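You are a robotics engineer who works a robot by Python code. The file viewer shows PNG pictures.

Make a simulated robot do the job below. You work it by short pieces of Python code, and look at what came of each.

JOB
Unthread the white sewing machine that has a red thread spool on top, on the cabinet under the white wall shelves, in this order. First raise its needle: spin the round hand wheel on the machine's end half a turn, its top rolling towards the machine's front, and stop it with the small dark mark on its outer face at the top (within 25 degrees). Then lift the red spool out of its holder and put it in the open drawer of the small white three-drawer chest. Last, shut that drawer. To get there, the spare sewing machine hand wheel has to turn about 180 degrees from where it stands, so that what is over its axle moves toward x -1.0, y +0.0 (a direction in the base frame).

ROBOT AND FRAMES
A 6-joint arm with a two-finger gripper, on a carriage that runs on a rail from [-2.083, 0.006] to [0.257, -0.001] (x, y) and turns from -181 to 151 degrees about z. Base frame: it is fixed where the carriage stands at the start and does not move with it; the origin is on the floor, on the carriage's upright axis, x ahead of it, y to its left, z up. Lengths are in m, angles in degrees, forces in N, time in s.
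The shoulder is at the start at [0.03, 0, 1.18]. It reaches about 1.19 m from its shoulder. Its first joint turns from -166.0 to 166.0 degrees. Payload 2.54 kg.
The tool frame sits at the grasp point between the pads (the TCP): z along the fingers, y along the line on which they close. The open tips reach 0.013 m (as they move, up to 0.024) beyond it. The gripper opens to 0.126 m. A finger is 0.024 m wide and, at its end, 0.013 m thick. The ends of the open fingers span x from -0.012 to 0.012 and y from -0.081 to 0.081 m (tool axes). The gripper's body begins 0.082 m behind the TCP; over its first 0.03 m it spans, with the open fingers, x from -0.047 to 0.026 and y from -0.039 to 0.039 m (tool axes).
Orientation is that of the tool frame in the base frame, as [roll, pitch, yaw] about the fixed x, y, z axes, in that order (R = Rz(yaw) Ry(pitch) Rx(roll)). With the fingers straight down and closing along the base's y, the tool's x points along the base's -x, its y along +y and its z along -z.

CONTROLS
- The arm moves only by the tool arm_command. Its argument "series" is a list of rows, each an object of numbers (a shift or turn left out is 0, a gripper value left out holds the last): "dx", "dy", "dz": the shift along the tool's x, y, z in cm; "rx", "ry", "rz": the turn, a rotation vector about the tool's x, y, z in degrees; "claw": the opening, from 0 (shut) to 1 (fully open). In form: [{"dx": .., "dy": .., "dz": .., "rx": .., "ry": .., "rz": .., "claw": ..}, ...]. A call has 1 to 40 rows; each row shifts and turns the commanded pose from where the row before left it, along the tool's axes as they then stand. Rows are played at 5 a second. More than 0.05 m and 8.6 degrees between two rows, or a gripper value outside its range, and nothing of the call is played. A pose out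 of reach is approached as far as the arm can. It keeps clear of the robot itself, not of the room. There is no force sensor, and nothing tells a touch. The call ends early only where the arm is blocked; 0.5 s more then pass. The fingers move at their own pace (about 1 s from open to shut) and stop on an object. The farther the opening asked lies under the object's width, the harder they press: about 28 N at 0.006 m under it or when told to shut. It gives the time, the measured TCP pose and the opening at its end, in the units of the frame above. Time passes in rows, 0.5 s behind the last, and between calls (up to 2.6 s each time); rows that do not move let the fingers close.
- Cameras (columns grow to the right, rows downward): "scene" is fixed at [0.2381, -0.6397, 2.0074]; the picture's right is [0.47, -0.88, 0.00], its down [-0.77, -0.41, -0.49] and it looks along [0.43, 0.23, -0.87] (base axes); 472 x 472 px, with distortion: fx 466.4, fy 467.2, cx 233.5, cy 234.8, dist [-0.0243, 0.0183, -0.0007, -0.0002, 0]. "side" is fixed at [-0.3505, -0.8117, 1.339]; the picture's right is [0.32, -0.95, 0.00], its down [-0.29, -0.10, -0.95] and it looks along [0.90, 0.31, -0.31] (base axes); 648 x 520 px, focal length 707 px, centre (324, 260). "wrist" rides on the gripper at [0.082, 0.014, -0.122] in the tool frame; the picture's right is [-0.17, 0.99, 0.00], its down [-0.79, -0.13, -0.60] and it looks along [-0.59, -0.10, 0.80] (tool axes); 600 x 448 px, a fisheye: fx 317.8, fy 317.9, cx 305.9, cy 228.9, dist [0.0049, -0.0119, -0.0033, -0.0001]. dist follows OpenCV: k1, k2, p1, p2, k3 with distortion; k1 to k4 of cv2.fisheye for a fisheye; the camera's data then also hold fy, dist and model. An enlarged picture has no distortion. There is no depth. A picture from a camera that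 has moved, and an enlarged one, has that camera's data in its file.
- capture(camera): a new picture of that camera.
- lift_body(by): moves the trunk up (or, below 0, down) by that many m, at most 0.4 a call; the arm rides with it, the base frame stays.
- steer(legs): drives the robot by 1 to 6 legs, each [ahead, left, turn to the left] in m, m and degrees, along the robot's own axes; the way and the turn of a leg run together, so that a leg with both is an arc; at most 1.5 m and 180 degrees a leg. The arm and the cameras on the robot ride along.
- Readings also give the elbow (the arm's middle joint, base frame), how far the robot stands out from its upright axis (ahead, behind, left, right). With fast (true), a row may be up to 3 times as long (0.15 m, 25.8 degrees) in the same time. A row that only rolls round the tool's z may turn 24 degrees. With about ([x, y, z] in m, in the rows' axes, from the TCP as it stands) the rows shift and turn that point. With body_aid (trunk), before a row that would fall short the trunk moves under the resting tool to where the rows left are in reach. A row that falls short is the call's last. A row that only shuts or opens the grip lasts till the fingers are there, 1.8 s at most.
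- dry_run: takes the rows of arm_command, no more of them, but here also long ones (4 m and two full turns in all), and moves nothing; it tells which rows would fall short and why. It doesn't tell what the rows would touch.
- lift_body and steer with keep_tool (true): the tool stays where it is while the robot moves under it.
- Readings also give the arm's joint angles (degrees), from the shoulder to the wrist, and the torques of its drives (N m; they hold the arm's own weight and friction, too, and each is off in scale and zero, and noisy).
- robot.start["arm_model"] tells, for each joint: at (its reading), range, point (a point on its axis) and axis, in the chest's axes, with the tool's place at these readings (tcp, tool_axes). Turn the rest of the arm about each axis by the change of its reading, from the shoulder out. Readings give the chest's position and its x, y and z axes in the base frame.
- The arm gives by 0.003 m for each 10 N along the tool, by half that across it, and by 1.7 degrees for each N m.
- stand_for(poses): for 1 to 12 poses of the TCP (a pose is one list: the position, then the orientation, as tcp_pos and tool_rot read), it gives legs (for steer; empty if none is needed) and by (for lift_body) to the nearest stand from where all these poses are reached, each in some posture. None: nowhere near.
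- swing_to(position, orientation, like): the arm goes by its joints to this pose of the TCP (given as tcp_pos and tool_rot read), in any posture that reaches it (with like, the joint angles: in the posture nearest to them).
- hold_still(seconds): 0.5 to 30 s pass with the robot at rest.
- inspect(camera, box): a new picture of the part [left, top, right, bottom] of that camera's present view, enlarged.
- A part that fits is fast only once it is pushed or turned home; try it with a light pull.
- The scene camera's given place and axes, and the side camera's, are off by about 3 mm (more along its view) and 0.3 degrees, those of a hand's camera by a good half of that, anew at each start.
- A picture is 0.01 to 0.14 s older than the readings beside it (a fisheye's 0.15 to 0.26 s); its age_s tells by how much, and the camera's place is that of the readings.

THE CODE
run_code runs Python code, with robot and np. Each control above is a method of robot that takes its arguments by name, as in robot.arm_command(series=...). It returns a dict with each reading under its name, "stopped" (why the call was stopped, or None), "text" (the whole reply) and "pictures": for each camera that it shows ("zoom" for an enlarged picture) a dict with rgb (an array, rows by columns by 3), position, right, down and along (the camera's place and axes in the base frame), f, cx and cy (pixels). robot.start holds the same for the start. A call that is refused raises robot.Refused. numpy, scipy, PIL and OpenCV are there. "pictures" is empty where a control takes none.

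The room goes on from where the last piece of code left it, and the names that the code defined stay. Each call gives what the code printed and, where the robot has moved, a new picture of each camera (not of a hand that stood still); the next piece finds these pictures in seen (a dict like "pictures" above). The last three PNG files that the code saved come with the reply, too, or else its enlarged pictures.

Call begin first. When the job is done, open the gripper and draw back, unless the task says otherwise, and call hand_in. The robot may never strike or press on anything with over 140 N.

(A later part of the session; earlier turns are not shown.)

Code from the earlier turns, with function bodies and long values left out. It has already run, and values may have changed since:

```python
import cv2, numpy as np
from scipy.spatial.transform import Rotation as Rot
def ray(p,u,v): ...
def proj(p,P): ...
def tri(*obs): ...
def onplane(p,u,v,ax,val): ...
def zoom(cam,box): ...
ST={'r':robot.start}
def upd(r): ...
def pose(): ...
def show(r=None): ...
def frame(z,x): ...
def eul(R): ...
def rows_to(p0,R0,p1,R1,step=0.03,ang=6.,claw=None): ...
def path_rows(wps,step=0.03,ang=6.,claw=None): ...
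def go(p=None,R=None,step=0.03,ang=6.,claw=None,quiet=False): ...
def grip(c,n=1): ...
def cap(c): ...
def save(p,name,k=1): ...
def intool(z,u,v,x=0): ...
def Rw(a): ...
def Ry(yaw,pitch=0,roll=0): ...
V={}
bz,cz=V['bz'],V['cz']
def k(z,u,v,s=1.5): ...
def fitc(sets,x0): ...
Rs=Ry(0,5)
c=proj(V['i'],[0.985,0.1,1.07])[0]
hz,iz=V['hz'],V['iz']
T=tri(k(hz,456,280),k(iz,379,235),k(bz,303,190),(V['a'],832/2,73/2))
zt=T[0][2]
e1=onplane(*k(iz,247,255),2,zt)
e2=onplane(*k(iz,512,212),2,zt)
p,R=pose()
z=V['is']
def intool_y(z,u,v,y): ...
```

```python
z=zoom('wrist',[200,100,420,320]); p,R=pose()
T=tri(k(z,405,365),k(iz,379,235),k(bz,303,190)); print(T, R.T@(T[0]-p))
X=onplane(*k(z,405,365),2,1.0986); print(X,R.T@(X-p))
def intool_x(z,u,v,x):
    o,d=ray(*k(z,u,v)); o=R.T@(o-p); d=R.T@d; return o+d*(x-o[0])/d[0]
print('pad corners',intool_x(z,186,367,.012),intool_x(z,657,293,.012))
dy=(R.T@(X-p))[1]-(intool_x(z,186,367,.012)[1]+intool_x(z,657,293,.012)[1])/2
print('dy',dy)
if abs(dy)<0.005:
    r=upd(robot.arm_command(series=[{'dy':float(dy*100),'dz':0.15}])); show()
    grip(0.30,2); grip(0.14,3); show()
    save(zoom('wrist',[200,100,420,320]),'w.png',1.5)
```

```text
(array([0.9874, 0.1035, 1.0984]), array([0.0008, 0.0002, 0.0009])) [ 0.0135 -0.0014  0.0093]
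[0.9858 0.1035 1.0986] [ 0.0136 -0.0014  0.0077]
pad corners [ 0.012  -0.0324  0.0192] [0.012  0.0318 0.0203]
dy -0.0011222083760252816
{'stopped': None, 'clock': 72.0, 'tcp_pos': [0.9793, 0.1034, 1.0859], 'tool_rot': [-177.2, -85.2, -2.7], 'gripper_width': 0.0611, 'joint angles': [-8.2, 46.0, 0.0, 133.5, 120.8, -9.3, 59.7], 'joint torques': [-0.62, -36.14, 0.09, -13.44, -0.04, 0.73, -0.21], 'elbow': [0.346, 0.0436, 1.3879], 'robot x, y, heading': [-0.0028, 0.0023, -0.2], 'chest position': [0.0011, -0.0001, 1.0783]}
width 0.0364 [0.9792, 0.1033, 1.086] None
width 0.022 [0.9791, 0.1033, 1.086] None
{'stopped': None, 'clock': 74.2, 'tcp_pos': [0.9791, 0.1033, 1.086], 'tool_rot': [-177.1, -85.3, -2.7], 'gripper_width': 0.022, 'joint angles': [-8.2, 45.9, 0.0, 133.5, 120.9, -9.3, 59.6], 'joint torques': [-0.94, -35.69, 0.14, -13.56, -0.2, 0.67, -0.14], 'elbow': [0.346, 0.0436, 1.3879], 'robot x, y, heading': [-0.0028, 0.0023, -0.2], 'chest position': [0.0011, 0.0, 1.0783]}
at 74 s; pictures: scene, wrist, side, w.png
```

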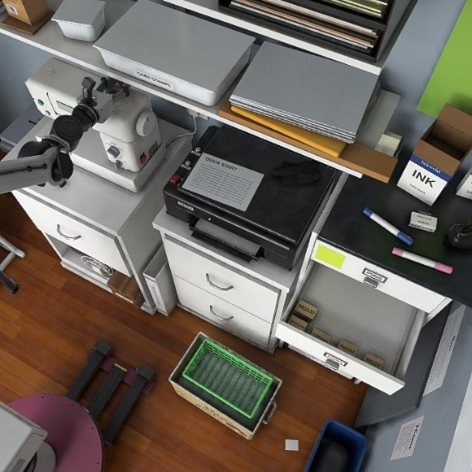

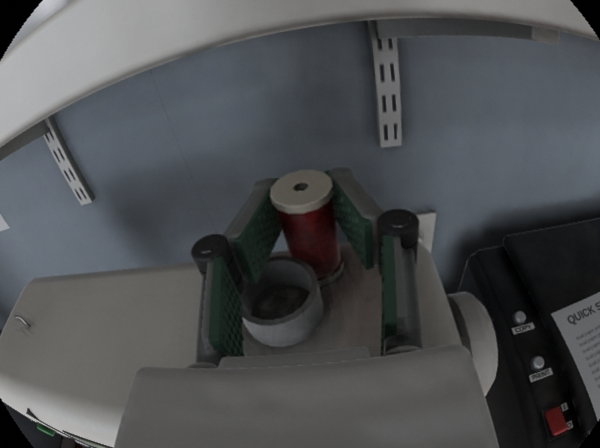

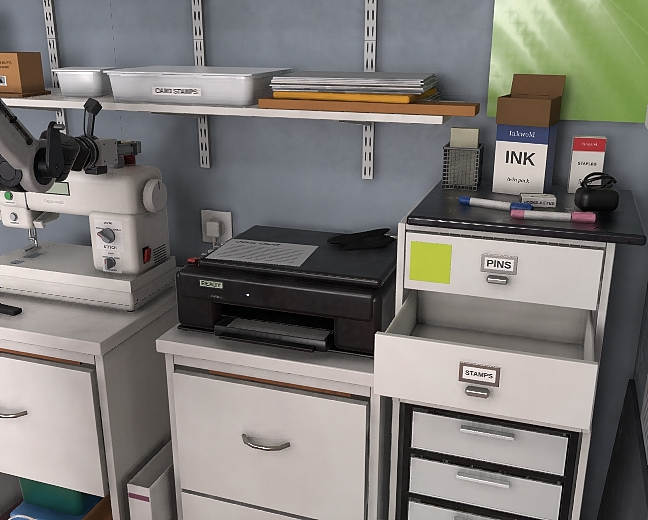

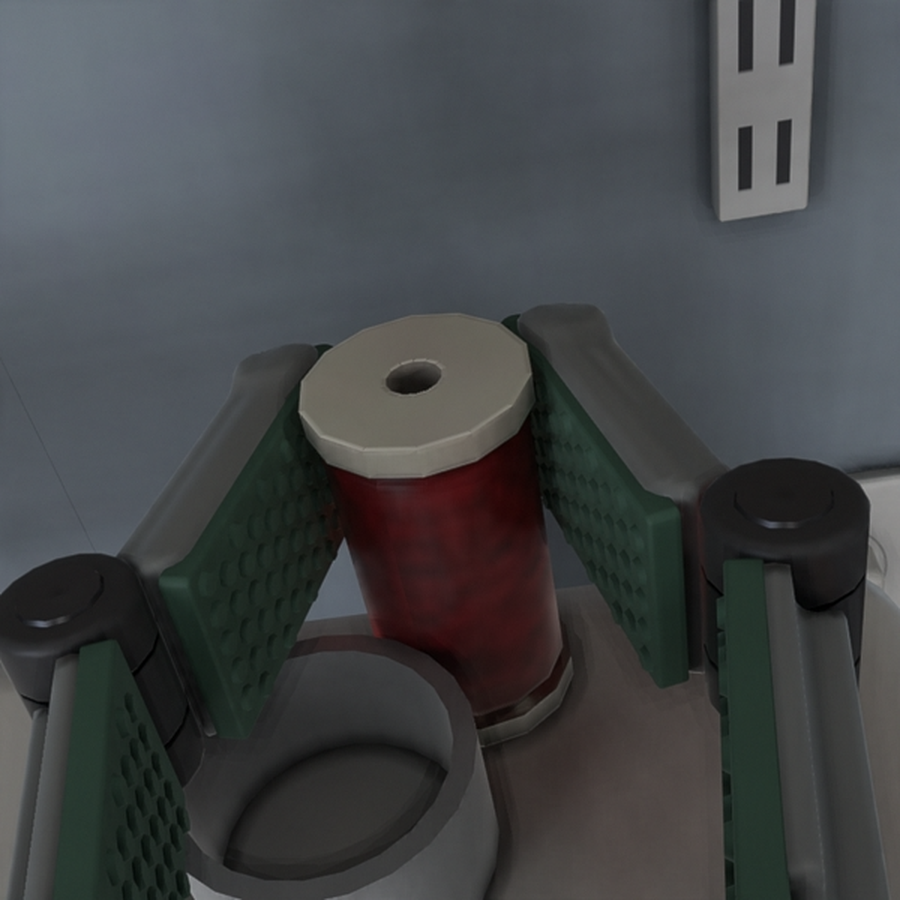

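```python
def shift(d,step=0.005):
    p,R=pose(); n=int(np.ceil(np.linalg.norm(d)/step)); t=R.T@np.array(d,float)*100/n
    r=upd(robot.arm_command(series=[dict(dx=float(t[0]),dy=float(t[1]),dz=float(t[2]))]*n)); show(); return r
shift([0,0,0.025],0.004)
robot.hold_still(seconds=0.5)
save(zoom('wrist',[200,130,420,350]),'w.png',1.5)
save(zoom('side',[70,95,180,183]),'s.png',1.5)
```

```text
{'stopped': None, 'clock': 76.0, 'tcp_pos': [0.9787, 0.1017, 1.1115], 'tool_rot': [-177.1, -85.3, -2.7], 'gripper_width': 0.022, 'joint angles': [-8.1, 43.7, 0.0, 131.0, 121.3, -9.2, 59.3], 'joint torques': [-1.08, -35.62, 0.21, -14.27, -0.17, 0.8, -0.14], 'elbow': [0.3361, 0.0447, 1.4022], 'robot x, y, heading': [-0.0029, 0.0023, -0.2], 'chest position': [0.001, 0.0, 1.0783]}
at 77 s; pictures: scene, wrist, side, w.png, s.png
```

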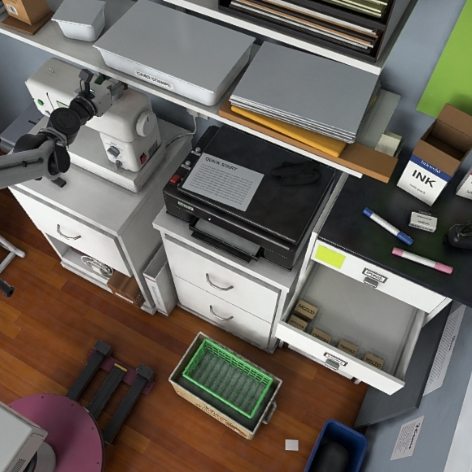

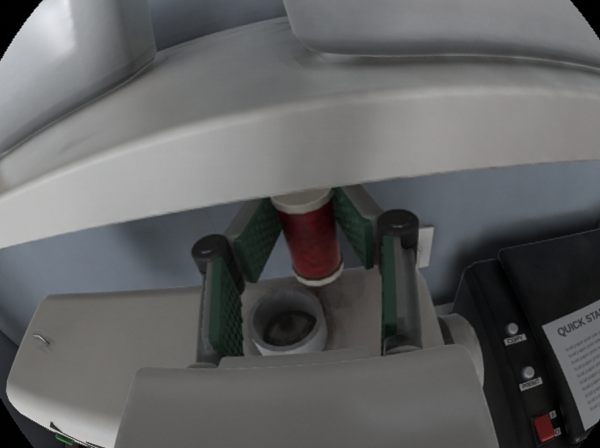

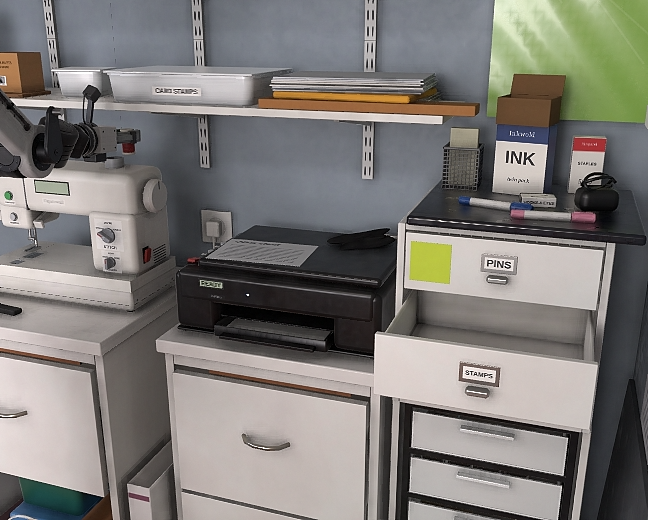

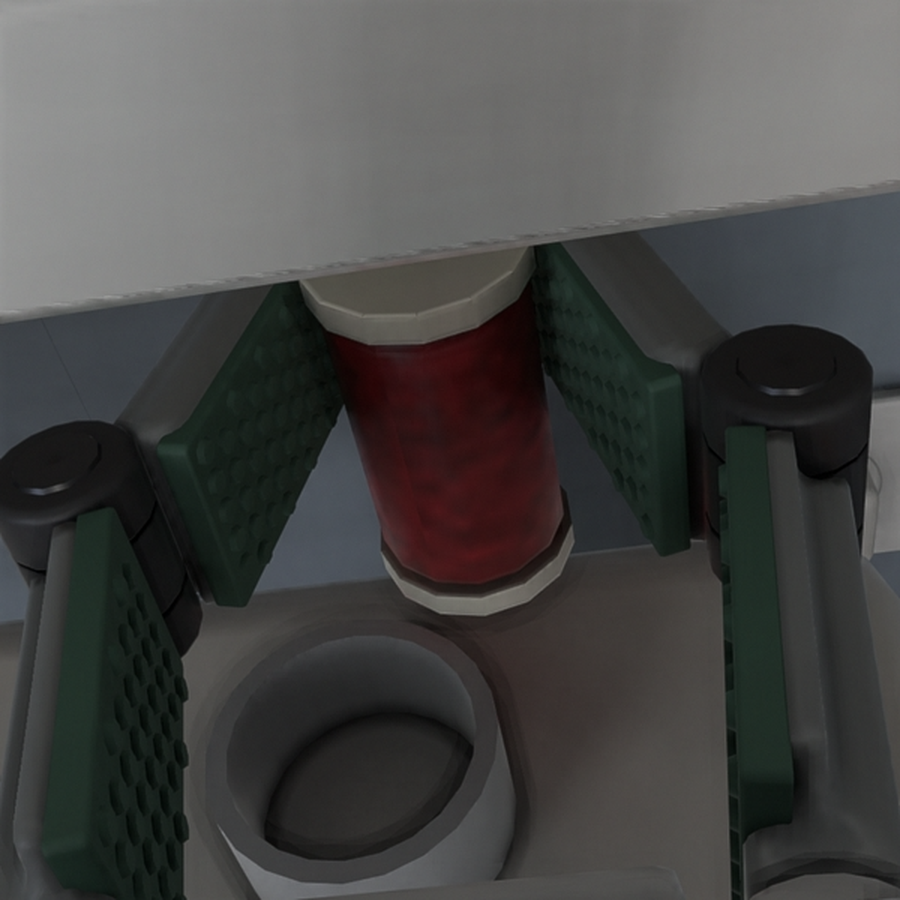

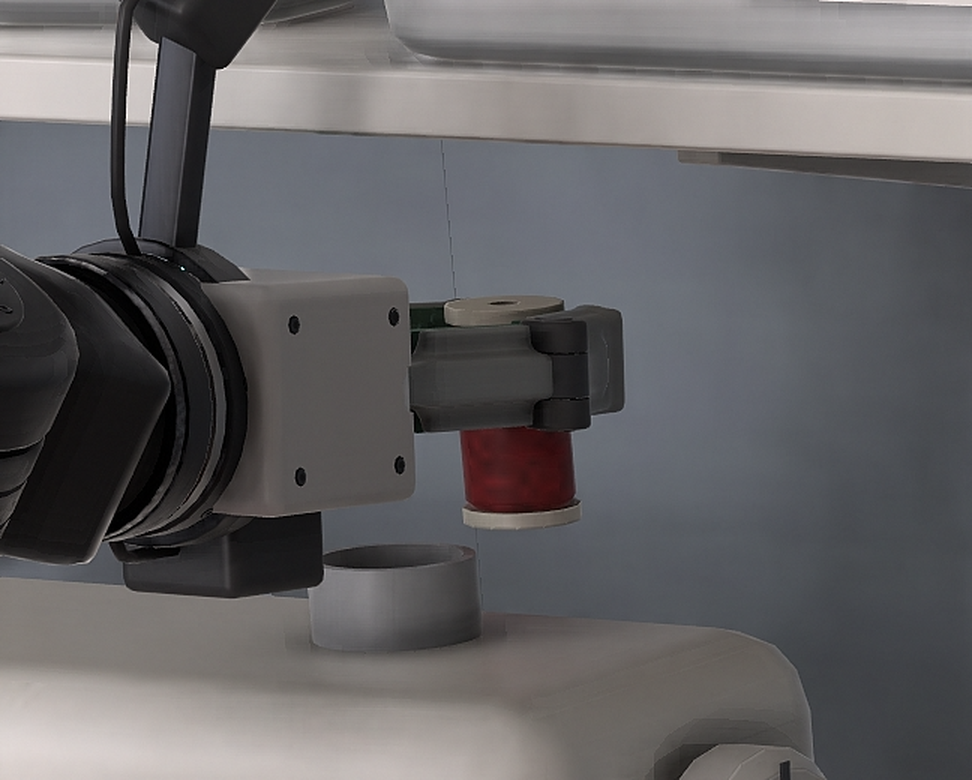

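```python
shift([0,0,0.012],0.004)
shift([-0.10,0,0],0.012)
shift([-0.18,0,0],0.025)
robot.hold_still(seconds=0.5)
save(zoom('side',[0,110,200,270]),'s.png',1.5)
save(zoom('side',[360,230,640,454]),'d.png',2)
save(zoom('scene',[265,230,445,410]),'c.png',2)
```

```text
{'stopped': None, 'clock': 77.5, 'tcp_pos': [0.9795, 0.1023, 1.1235], 'tool_rot': [-177.1, -85.3, -2.7], 'gripper_width': 0.022, 'joint angles': [-8.1, 42.7, 0.0, 129.7, 121.3, -9.2, 59.3], 'joint torques': [-0.69, -35.37, 0.13, -14.27, -0.19, 0.77, -0.14], 'elbow': [0.3321, 0.0437, 1.4043], 'robot x, y, heading': [-0.0029, 0.0023, -0.2], 'chest position': [0.001, -0.0001, 1.0783]}
{'stopped': None, 'clock': 80.5, 'tcp_pos': [0.8807, 0.1036, 1.1252], 'tool_rot': [-177.2, -85.2, -2.6], 'gripper_width': 0.022, 'joint angles': [-9.5, 33.6, 0.0, 138.1, 117.2, -10.4, 63.4], 'joint torques': [-1.42, -29.59, 0.19, -13.01, -0.23, 0.51, -0.13], 'elbow': [0.2743, 0.0398, 1.449], 'robot x, y, heading': [-0.0028, 0.0023, -0.2], 'chest position': [0.0011, 0.0, 1.0783]}
{'stopped': None, 'clock': 82.6, 'tcp_pos': [0.703, 0.1048, 1.1252], 'tool_rot': [-177.1, -85.2, -2.6], 'gripper_width': 0.022, 'joint angles': [-13.4, 18.7, 0.0, 150.1, 110.0, -14.0, 70.8], 'joint torques': [-0.62, -20.87, 0.17, -10.44, -0.23, 0.53, -0.19], 'elbow': [0.1715, 0.0335, 1.5016], 'robot x, y, heading': [-0.0028, 0.0023, -0.2], 'chest position': [0.0011, -0.0001, 1.0783]}
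at 83 s; pictures: scene, wrist, side, s.png, d.png, c.png
```

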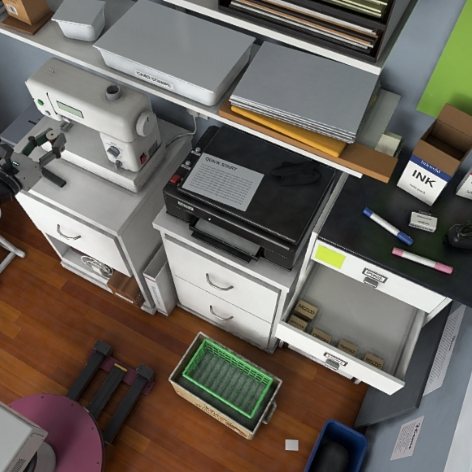

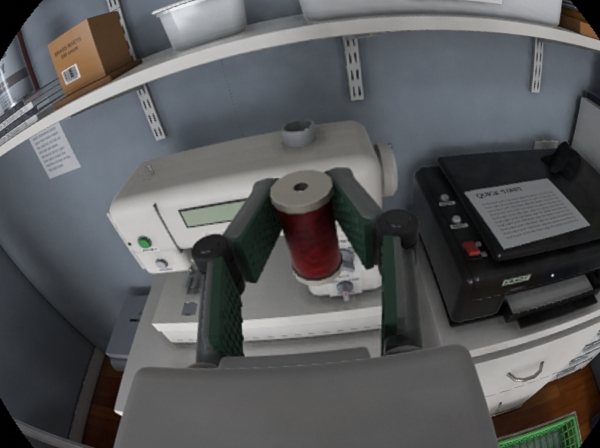

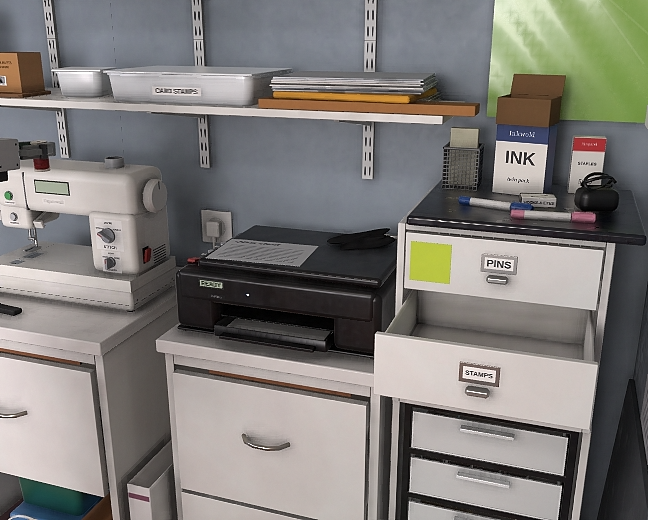

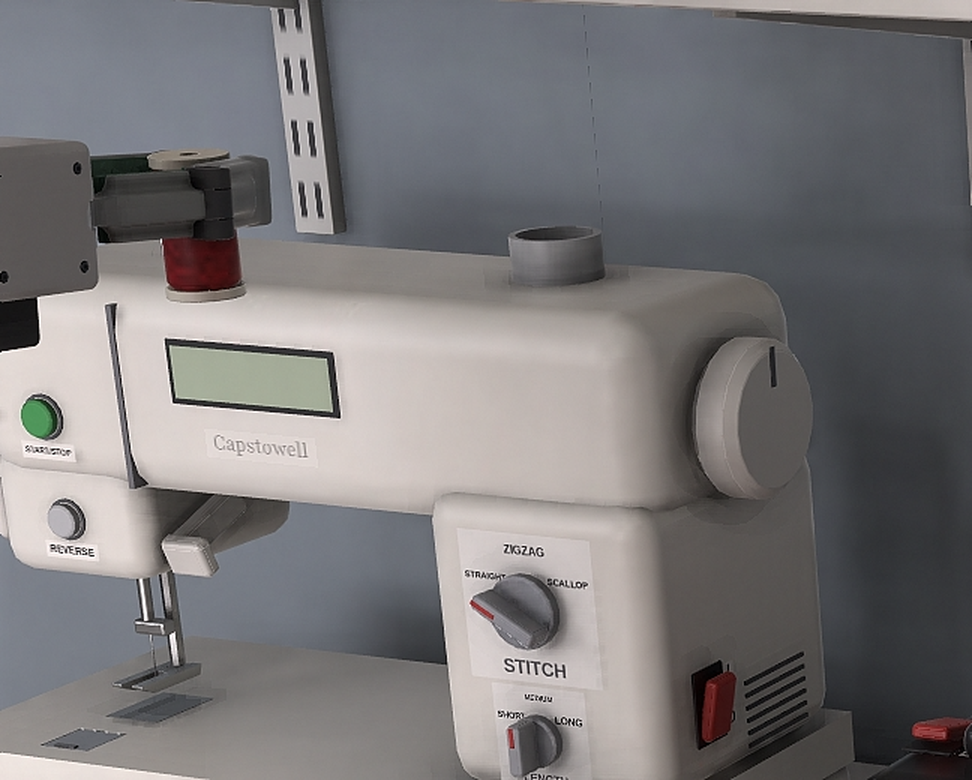

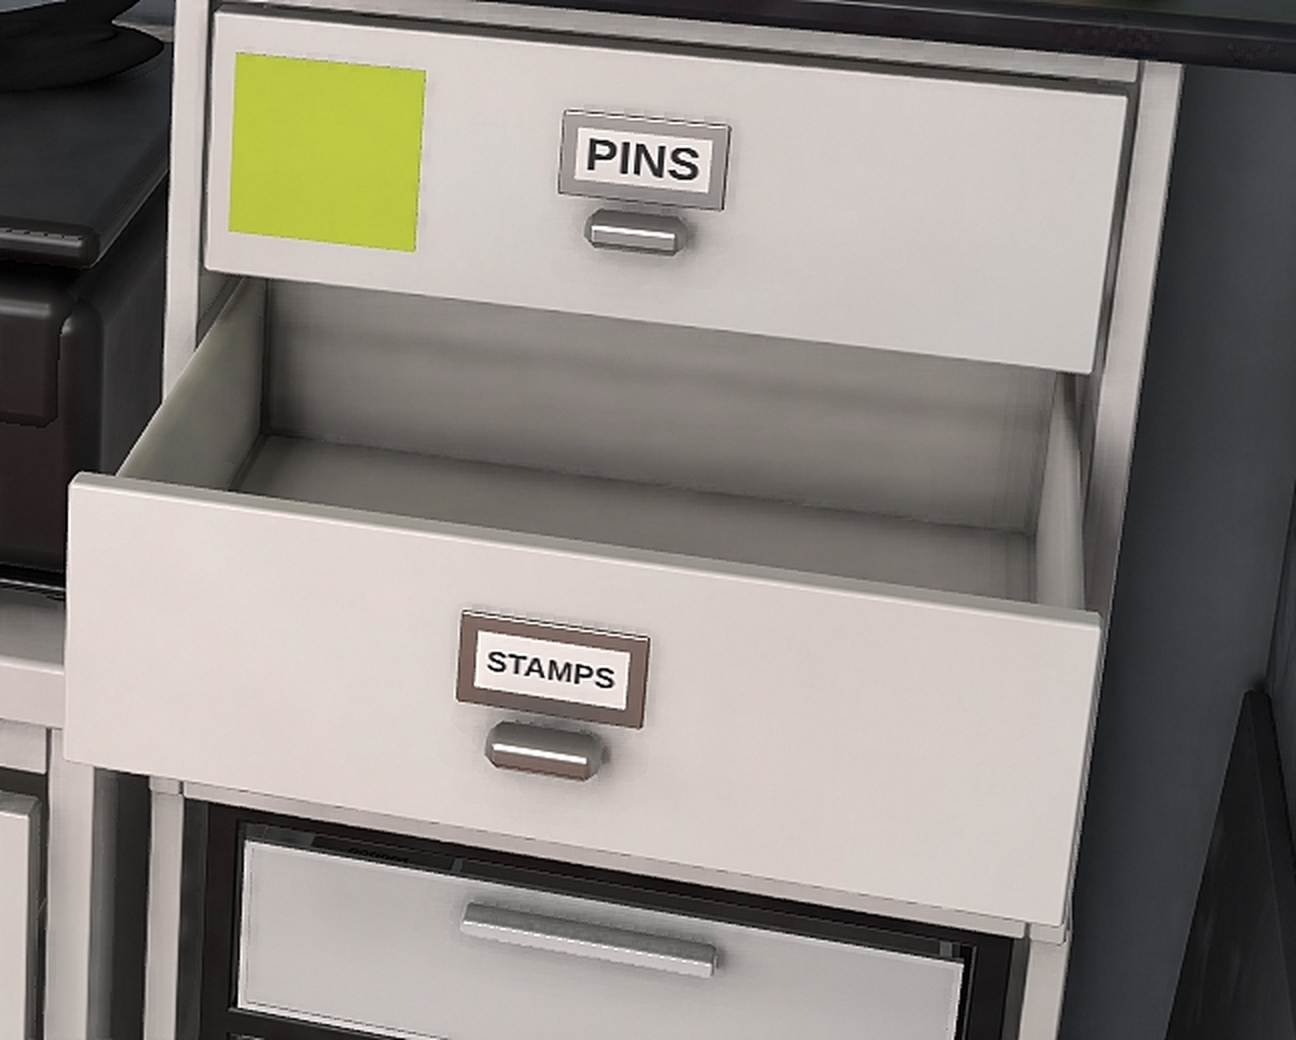

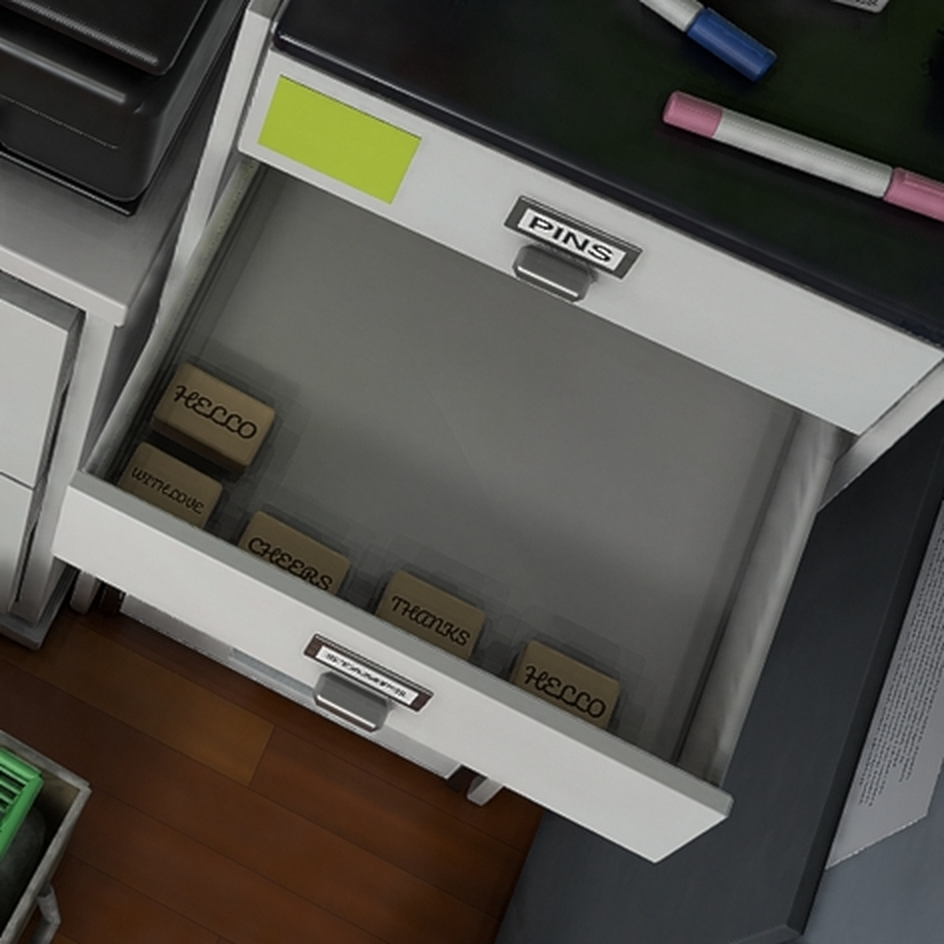

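```python
p0,R0=pose(); sh=np.array([0.031,0,0])
def arc(a):
    Q=Rot.from_euler('z',a,degrees=True).as_matrix(); return sh+Q@(p0-sh),Q@R0
rows=path_rows([arc(a) for a in np.arange(-4,-57,-4)],step=0.05,ang=8)
print(len(rows),robot.dry_run(series=rows)['text'])
r=upd(robot.arm_command(series=rows)); show()
robot.hold_still(seconds=0.5); V['j']=cap('wrist'); save(V['j'],'j.png',2)
```

```text
14 every row is in reach
{'stopped': None, 'clock': 86.4, 'tcp_pos': [0.4885, -0.4985, 1.1256], 'tool_rot': [-176.9, -85.0, -59.2], 'gripper_width': 0.022, 'joint angles': [43.1, 18.1, 0.0, 149.9, 111.1, -13.8, 69.7], 'joint torques': [-1.2, -20.2, 0.12, -10.57, -0.1, 0.54, -0.29], 'elbow': [0.1336, -0.0963, 1.5024], 'robot x, y, heading': [-0.0028, 0.0023, -0.2], 'chest position': [0.0011, 0.0, 1.0783]}
at 87 s; pictures: scene, wrist, side, j.png
```

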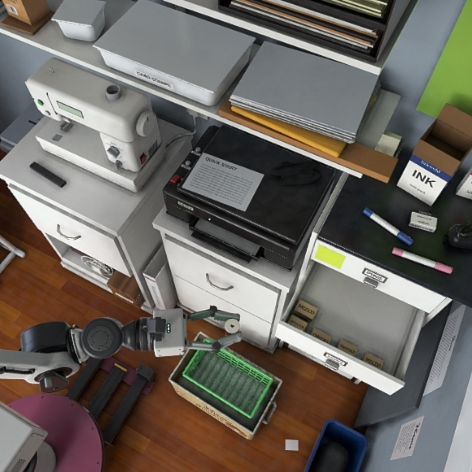

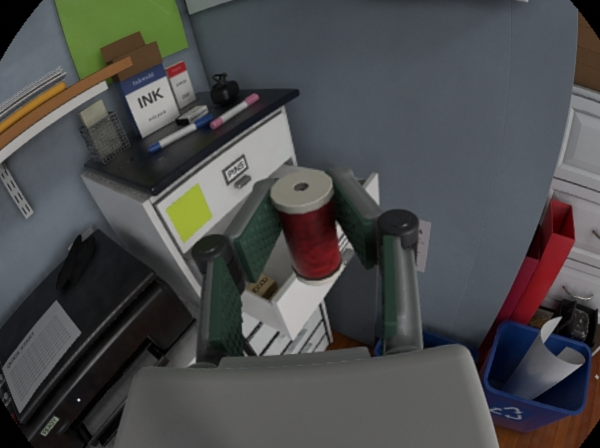

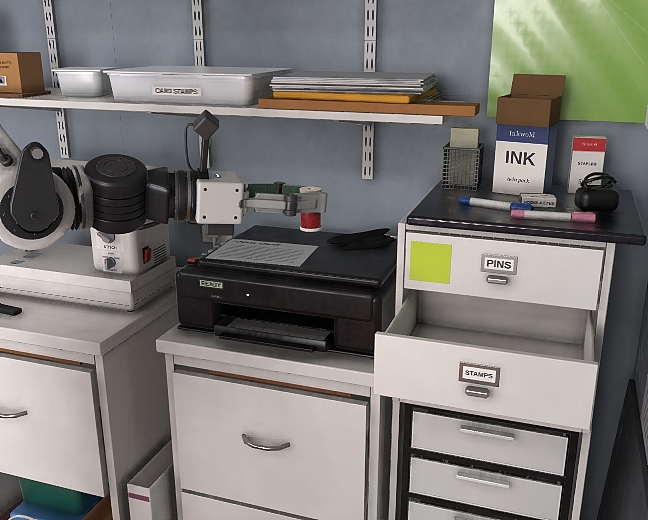

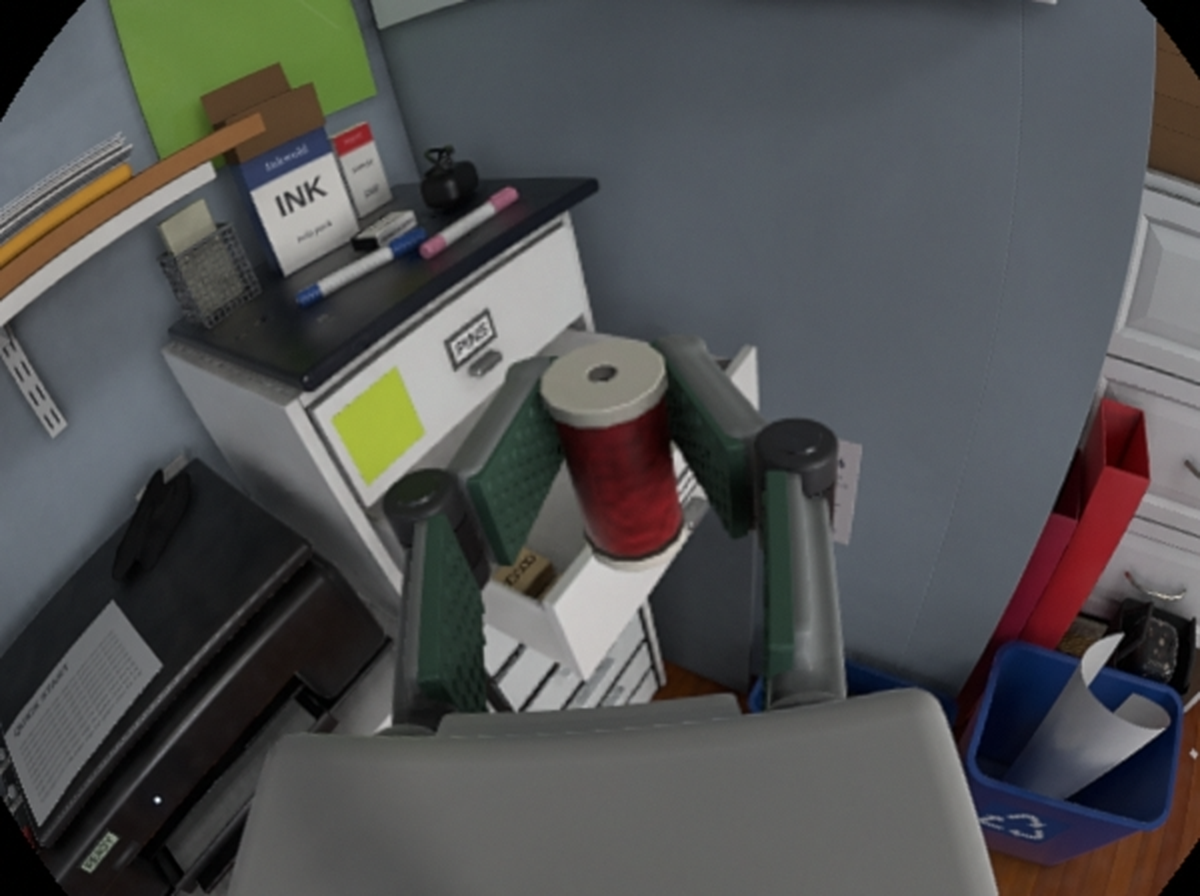

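```python
go([0.30,-0.53,1.125],Ry(-105,5))
robot.hold_still(seconds=0.5); V['k']=cap('wrist'); save(V['k'],'j.png',2)
```

```text
{'stopped': None, 'clock': 89.2, 'tcp_pos': [0.3013, -0.5308, 1.1239], 'tool_rot': [-174.1, -85.2, -110.7], 'gripper_width': 0.022, 'joint angles': [42.7, 18.8, 0.0, 150.2, 95.4, -62.2, 88.0], 'joint torques': [-1.33, -20.25, 0.11, -9.69, -1.39, 0.03, -0.13], 'elbow': [0.135, -0.096, 1.5017], 'robot x, y, heading': [-0.0028, 0.0023, -0.2], 'chest position': [0.0011, 0.0, 1.0783]}
at 90 s; pictures: scene, wrist, side, j.png
```

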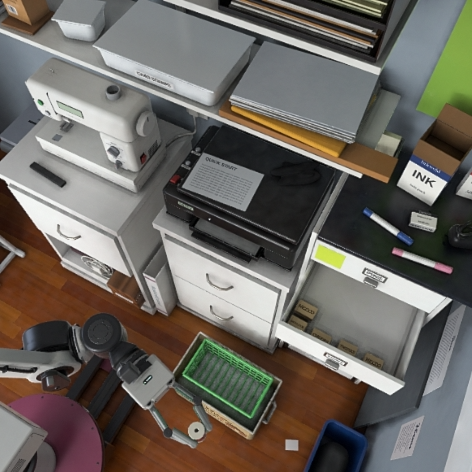

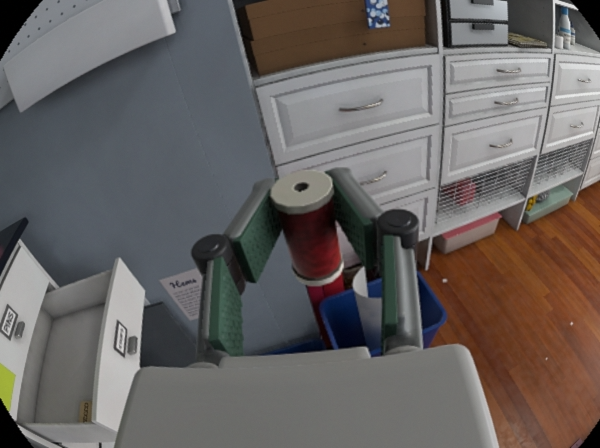

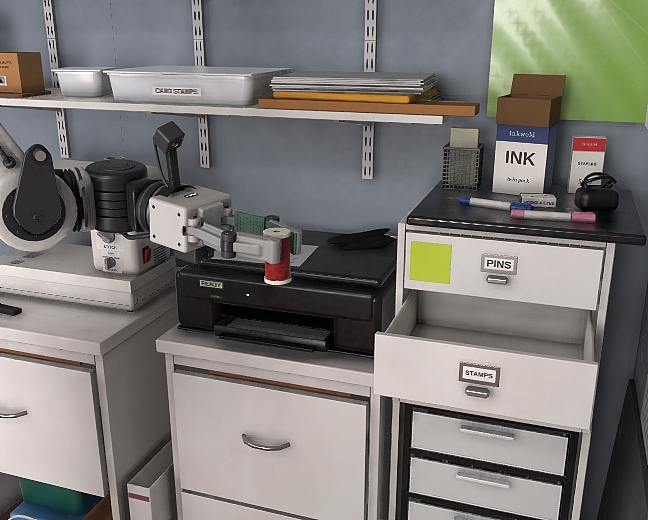

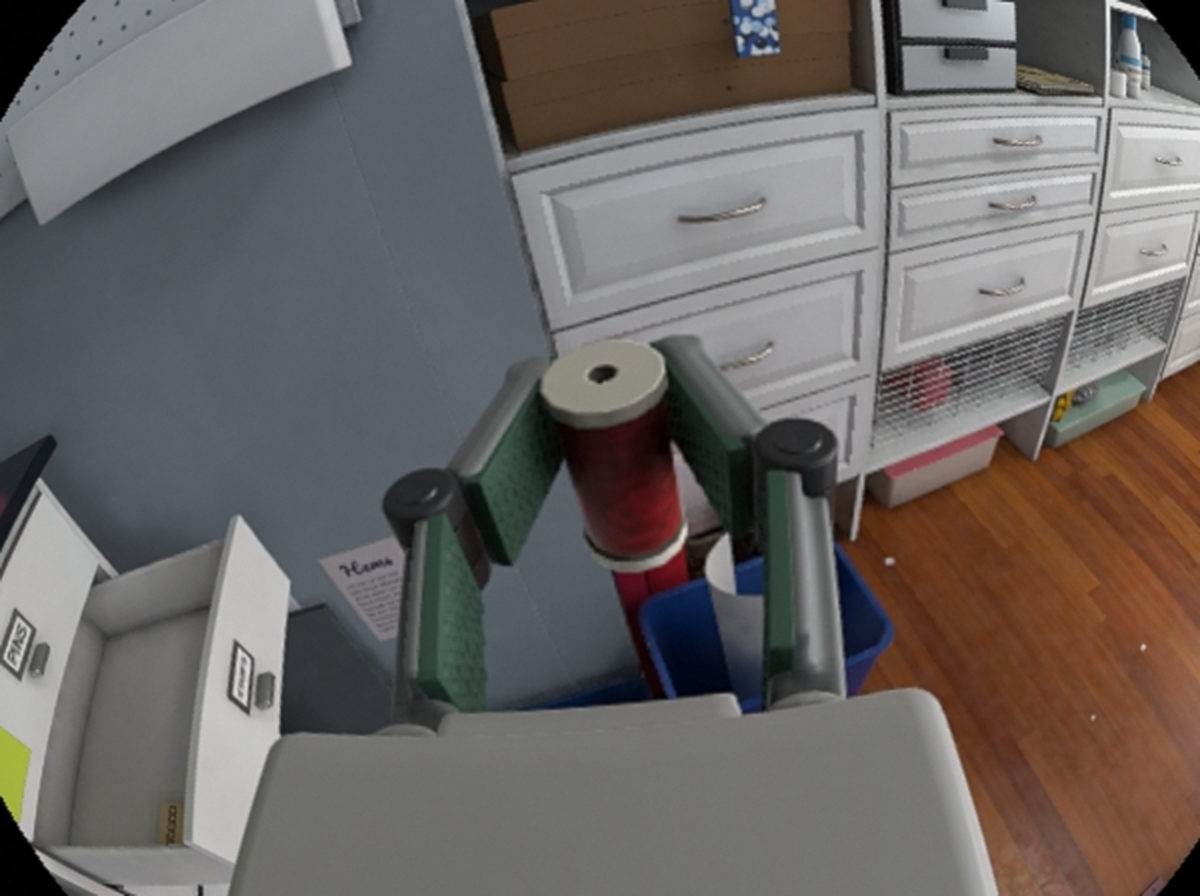

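```python
a=np.radians(5); Rd=frame([np.sin(a),0,-np.cos(a)],[-1,0,0])
try:
    r=upd(robot.swing_to(position=[0.38,-0.42,1.05],orientation=eul(Rd),like=[52,5,0,115,4,87,-52])); show()
    r=upd(robot.steer(legs=[[0.235,0,0]])); show()
except robot.Refused as e: print('refused',e)
rows=path_rows([([0.66,-0.72,1.03],Rd),([0.735,-0.72,1.0],Rd),([0.735,-0.72,0.82],Rd)],step=0.04)
print(robot.dry_run(series=rows)['text'])
```

```text
refused it found no way there; nothing moved
would fall short: row 16, 17, 18, 19 (row 16: joint 4 at its end (1 is at the shoulder); short by 0.021 m and 6.0 degrees; no clear posture reaches the last pose from here; it does with the tool turned by [-21.0, -21.0, -2.0] degrees about the base axes; with body_aid the robot looks for a place from which the rows are in reach)
at 90 s; pictures: scene, wrist, side
```

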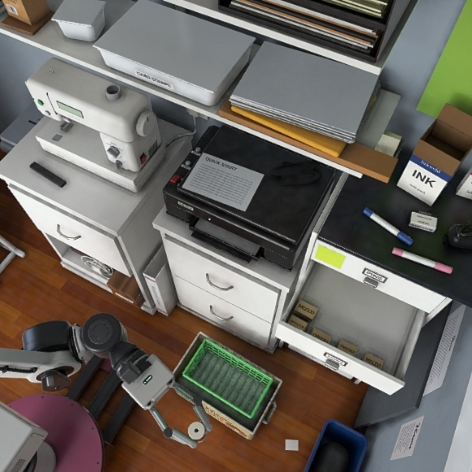

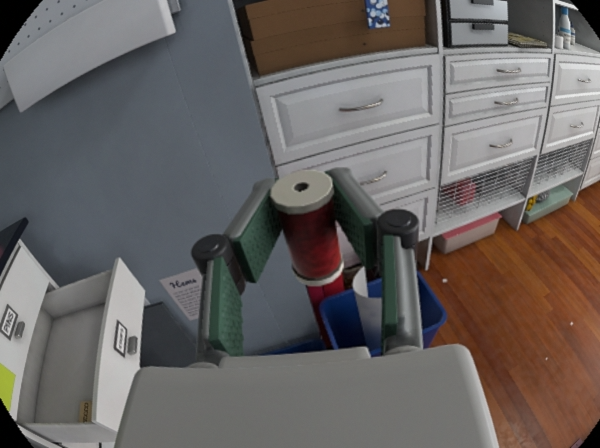

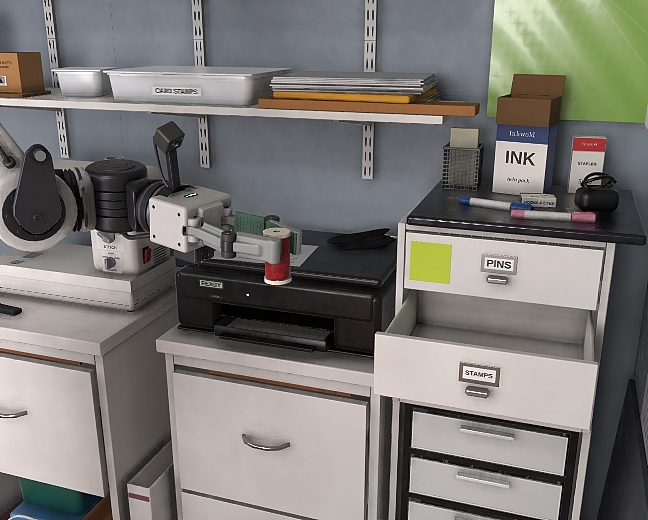

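```python
R00=frame([1,0,0],[0,0,-1])
def wfk(j1,j5,j6,j7):
    e=lambda ax,v:Rot.from_euler(ax,v,degrees=True).as_matrix()
    return e('z',-j1)@e('x',j5)@e('y',j6)@R00@e('z',j7)
p,R=pose(); J=ST['r']['joint angles']
print('fk err',np.degrees(Rot.from_matrix(wfk(J[0],*J[4:]).T@R).magnitude()))
wc=p-0.2357*R[:,2]; j1=J[0]
def wp(j5,j6,j7,dz=0):
    Q=wfk(j1,j5,j6,j7); return wc+np.array([0,0,dz])+0.2357*Q[:,2],Q
r=upd(robot.arm_command(series=path_rows([wp(90,-40,90),wp(90,-15,90)],step=0.035,ang=7))); show()
q,Q=wp(90,20,90)
r=upd(robot.swing_to(position=list(q),orientation=eul(Q),like=[j1,J[1],0,J[3],90,20,90])); show()
A=np.array([90,20,90.]);B=np.array([3,87,-j1])
wps=[wp(*(A+(B-A)*t),dz=0.16*t) for t in np.linspace(0,1,9)[1:]]
rows=path_rows(wps,step=0.04,ang=8); print(len(rows),wps[-1][0],robot.dry_run(series=rows[:40])['text'])
```

```text
fk err 0.03463216545421914
{'stopped': None, 'clock': 91.8, 'tcp_pos': [0.486, -0.5028, 1.1427], 'tool_rot': [99.2, -89.6, 22.8], 'gripper_width': 0.0216, 'joint angles': [42.5, 18.9, 0.0, 150.4, 90.3, -15.5, 89.3], 'joint torques': [-0.57, -21.05, 0.23, -9.89, -0.29, 0.01, -0.2], 'elbow': [0.1359, -0.0952, 1.5011], 'robot x, y, heading': [-0.0029, 0.0023, -0.2], 'chest position': [0.001, 0.0, 1.0783]}
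{'stopped': None, 'clock': 93.6, 'tcp_pos': [0.5789, -0.3959, 1.144], 'tool_rot': [120.2, -89.9, 36.9], 'gripper_width': 0.0216, 'joint angles': [42.5, 18.8, 0.0, 150.1, 89.9, 19.7, 90.0], 'joint torques': [-0.95, -20.82, 0.21, -10.07, 0.57, -0.01, -0.13], 'elbow': [0.1388, -0.097, 1.5007], 'robot x, y, heading': [-0.0029, 0.0023, -0.2], 'chest position': [0.001, 0.0, 1.0783]}
30 [ 0.3786 -0.303   1.0685] every row is in reach
at 94 s; pictures: scene, wrist, side
```

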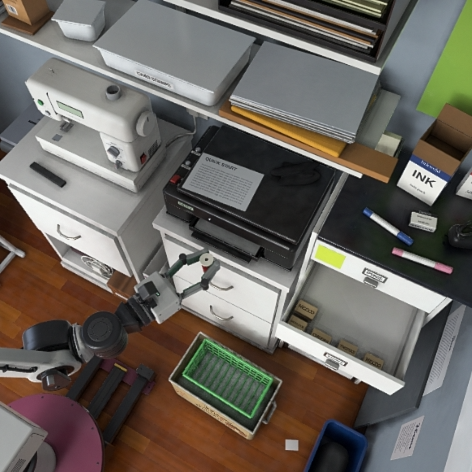

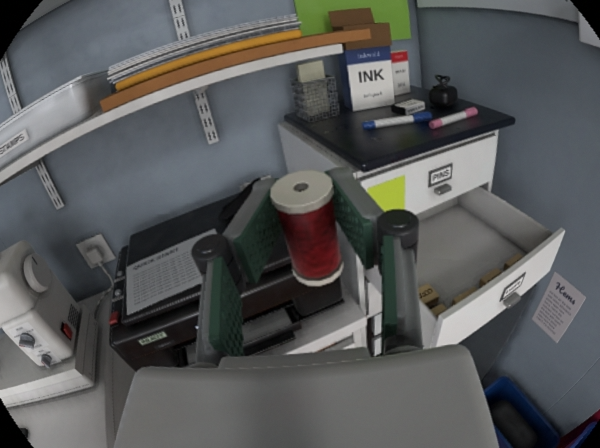

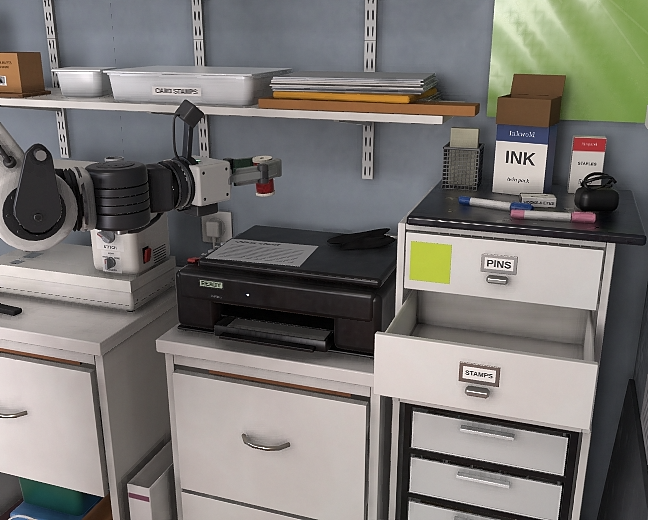

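```python
r=upd(robot.arm_command(series=rows)); show()
r=upd(robot.steer(legs=[[0.235,0,0]])); show()
rows=path_rows([([0.66,-0.72,1.03],Rd),([0.735,-0.72,1.0],Rd),([0.735,-0.72,0.82],Rd)],step=0.04)
t=robot.dry_run(series=rows)['text']; print(t)
if 'every row' in t:
    go([0.62,-0.70,1.03],Rd,step=0.035)
    robot.hold_still(seconds=0.5); V['l']=cap('wrist')
    go([0.72,-0.72,0.97],Rd,step=0.02)
    robot.hold_still(seconds=0.5); V['m']=cap('wrist')
    save(V['l'],'l.png',2); save(V['m'],'m.png',2)
```

```text
{'stopped': None, 'clock': 100.1, 'tcp_pos': [0.3797, -0.3026, 1.0675], 'tool_rot': [179.8, 4.2, -179.9], 'gripper_width': 0.0216, 'joint angles': [42.5, 0.2, 0.0, 122.7, 3.0, 87.1, -42.6], 'joint torques': [-1.24, -14.44, 0.11, -13.9, 0.17, -0.07, -0.14], 'elbow': [0.0316, -0.0017, 1.5273], 'robot x, y, heading': [-0.0028, 0.0023, -0.2], 'chest position': [0.0011, -0.0001, 1.0783]}
{'stopped': None, 'clock': 102.0, 'tcp_pos': [0.6125, -0.3064, 1.0671], 'tool_rot': [179.9, 4.2, 179.5], 'gripper_width': 0.0216, 'joint angles': [42.5, 0.2, 0.0, 122.7, 2.9, 87.1, -42.6], 'joint torques': [-0.85, -14.41, 0.19, -13.71, 0.15, -0.11, -0.13], 'elbow': [0.2705, -0.0008, 1.5256], 'robot x, y, heading': [0.237, -0.0003, -0.4], 'chest position': [0.2374, -0.0002, 1.0782]}
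every row is in reach
{'stopped': None, 'clock': 105.6, 'tcp_pos': [0.6212, -0.6988, 1.0312], 'tool_rot': [180.0, 5.2, -179.8], 'gripper_width': 0.0216, 'joint angles': [64.2, 40.4, 0.0, 111.7, 4.7, 87.9, -64.9], 'joint torques': [-0.79, -35.43, 0.17, -14.81, 0.27, -0.1, -0.19], 'elbow': [0.3909, -0.2643, 1.4209], 'robot x, y, heading': [0.2381, -0.0029, -0.5], 'chest position': [0.2373, 0.0005, 1.0776]}
{'stopped': None, 'clock': 107.8, 'tcp_pos': [0.7213, -0.7207, 0.9698], 'tool_rot': [179.9, 5.0, 179.6], 'gripper_width': 0.0216, 'joint angles': [58.6, 52.5, 0.0, 110.9, 4.4, 87.6, -58.8], 'joint torques': [-1.5, -39.85, 0.03, -14.93, 0.26, -0.15, -0.11], 'elbow': [0.4525, -0.303, 1.3532], 'robot x, y, heading': [0.2381, -0.0029, -0.5], 'chest position': [0.2372, 0.0006, 1.0776]}
at 108 s; pictures: scene, wrist, side, l.png, m.png
```

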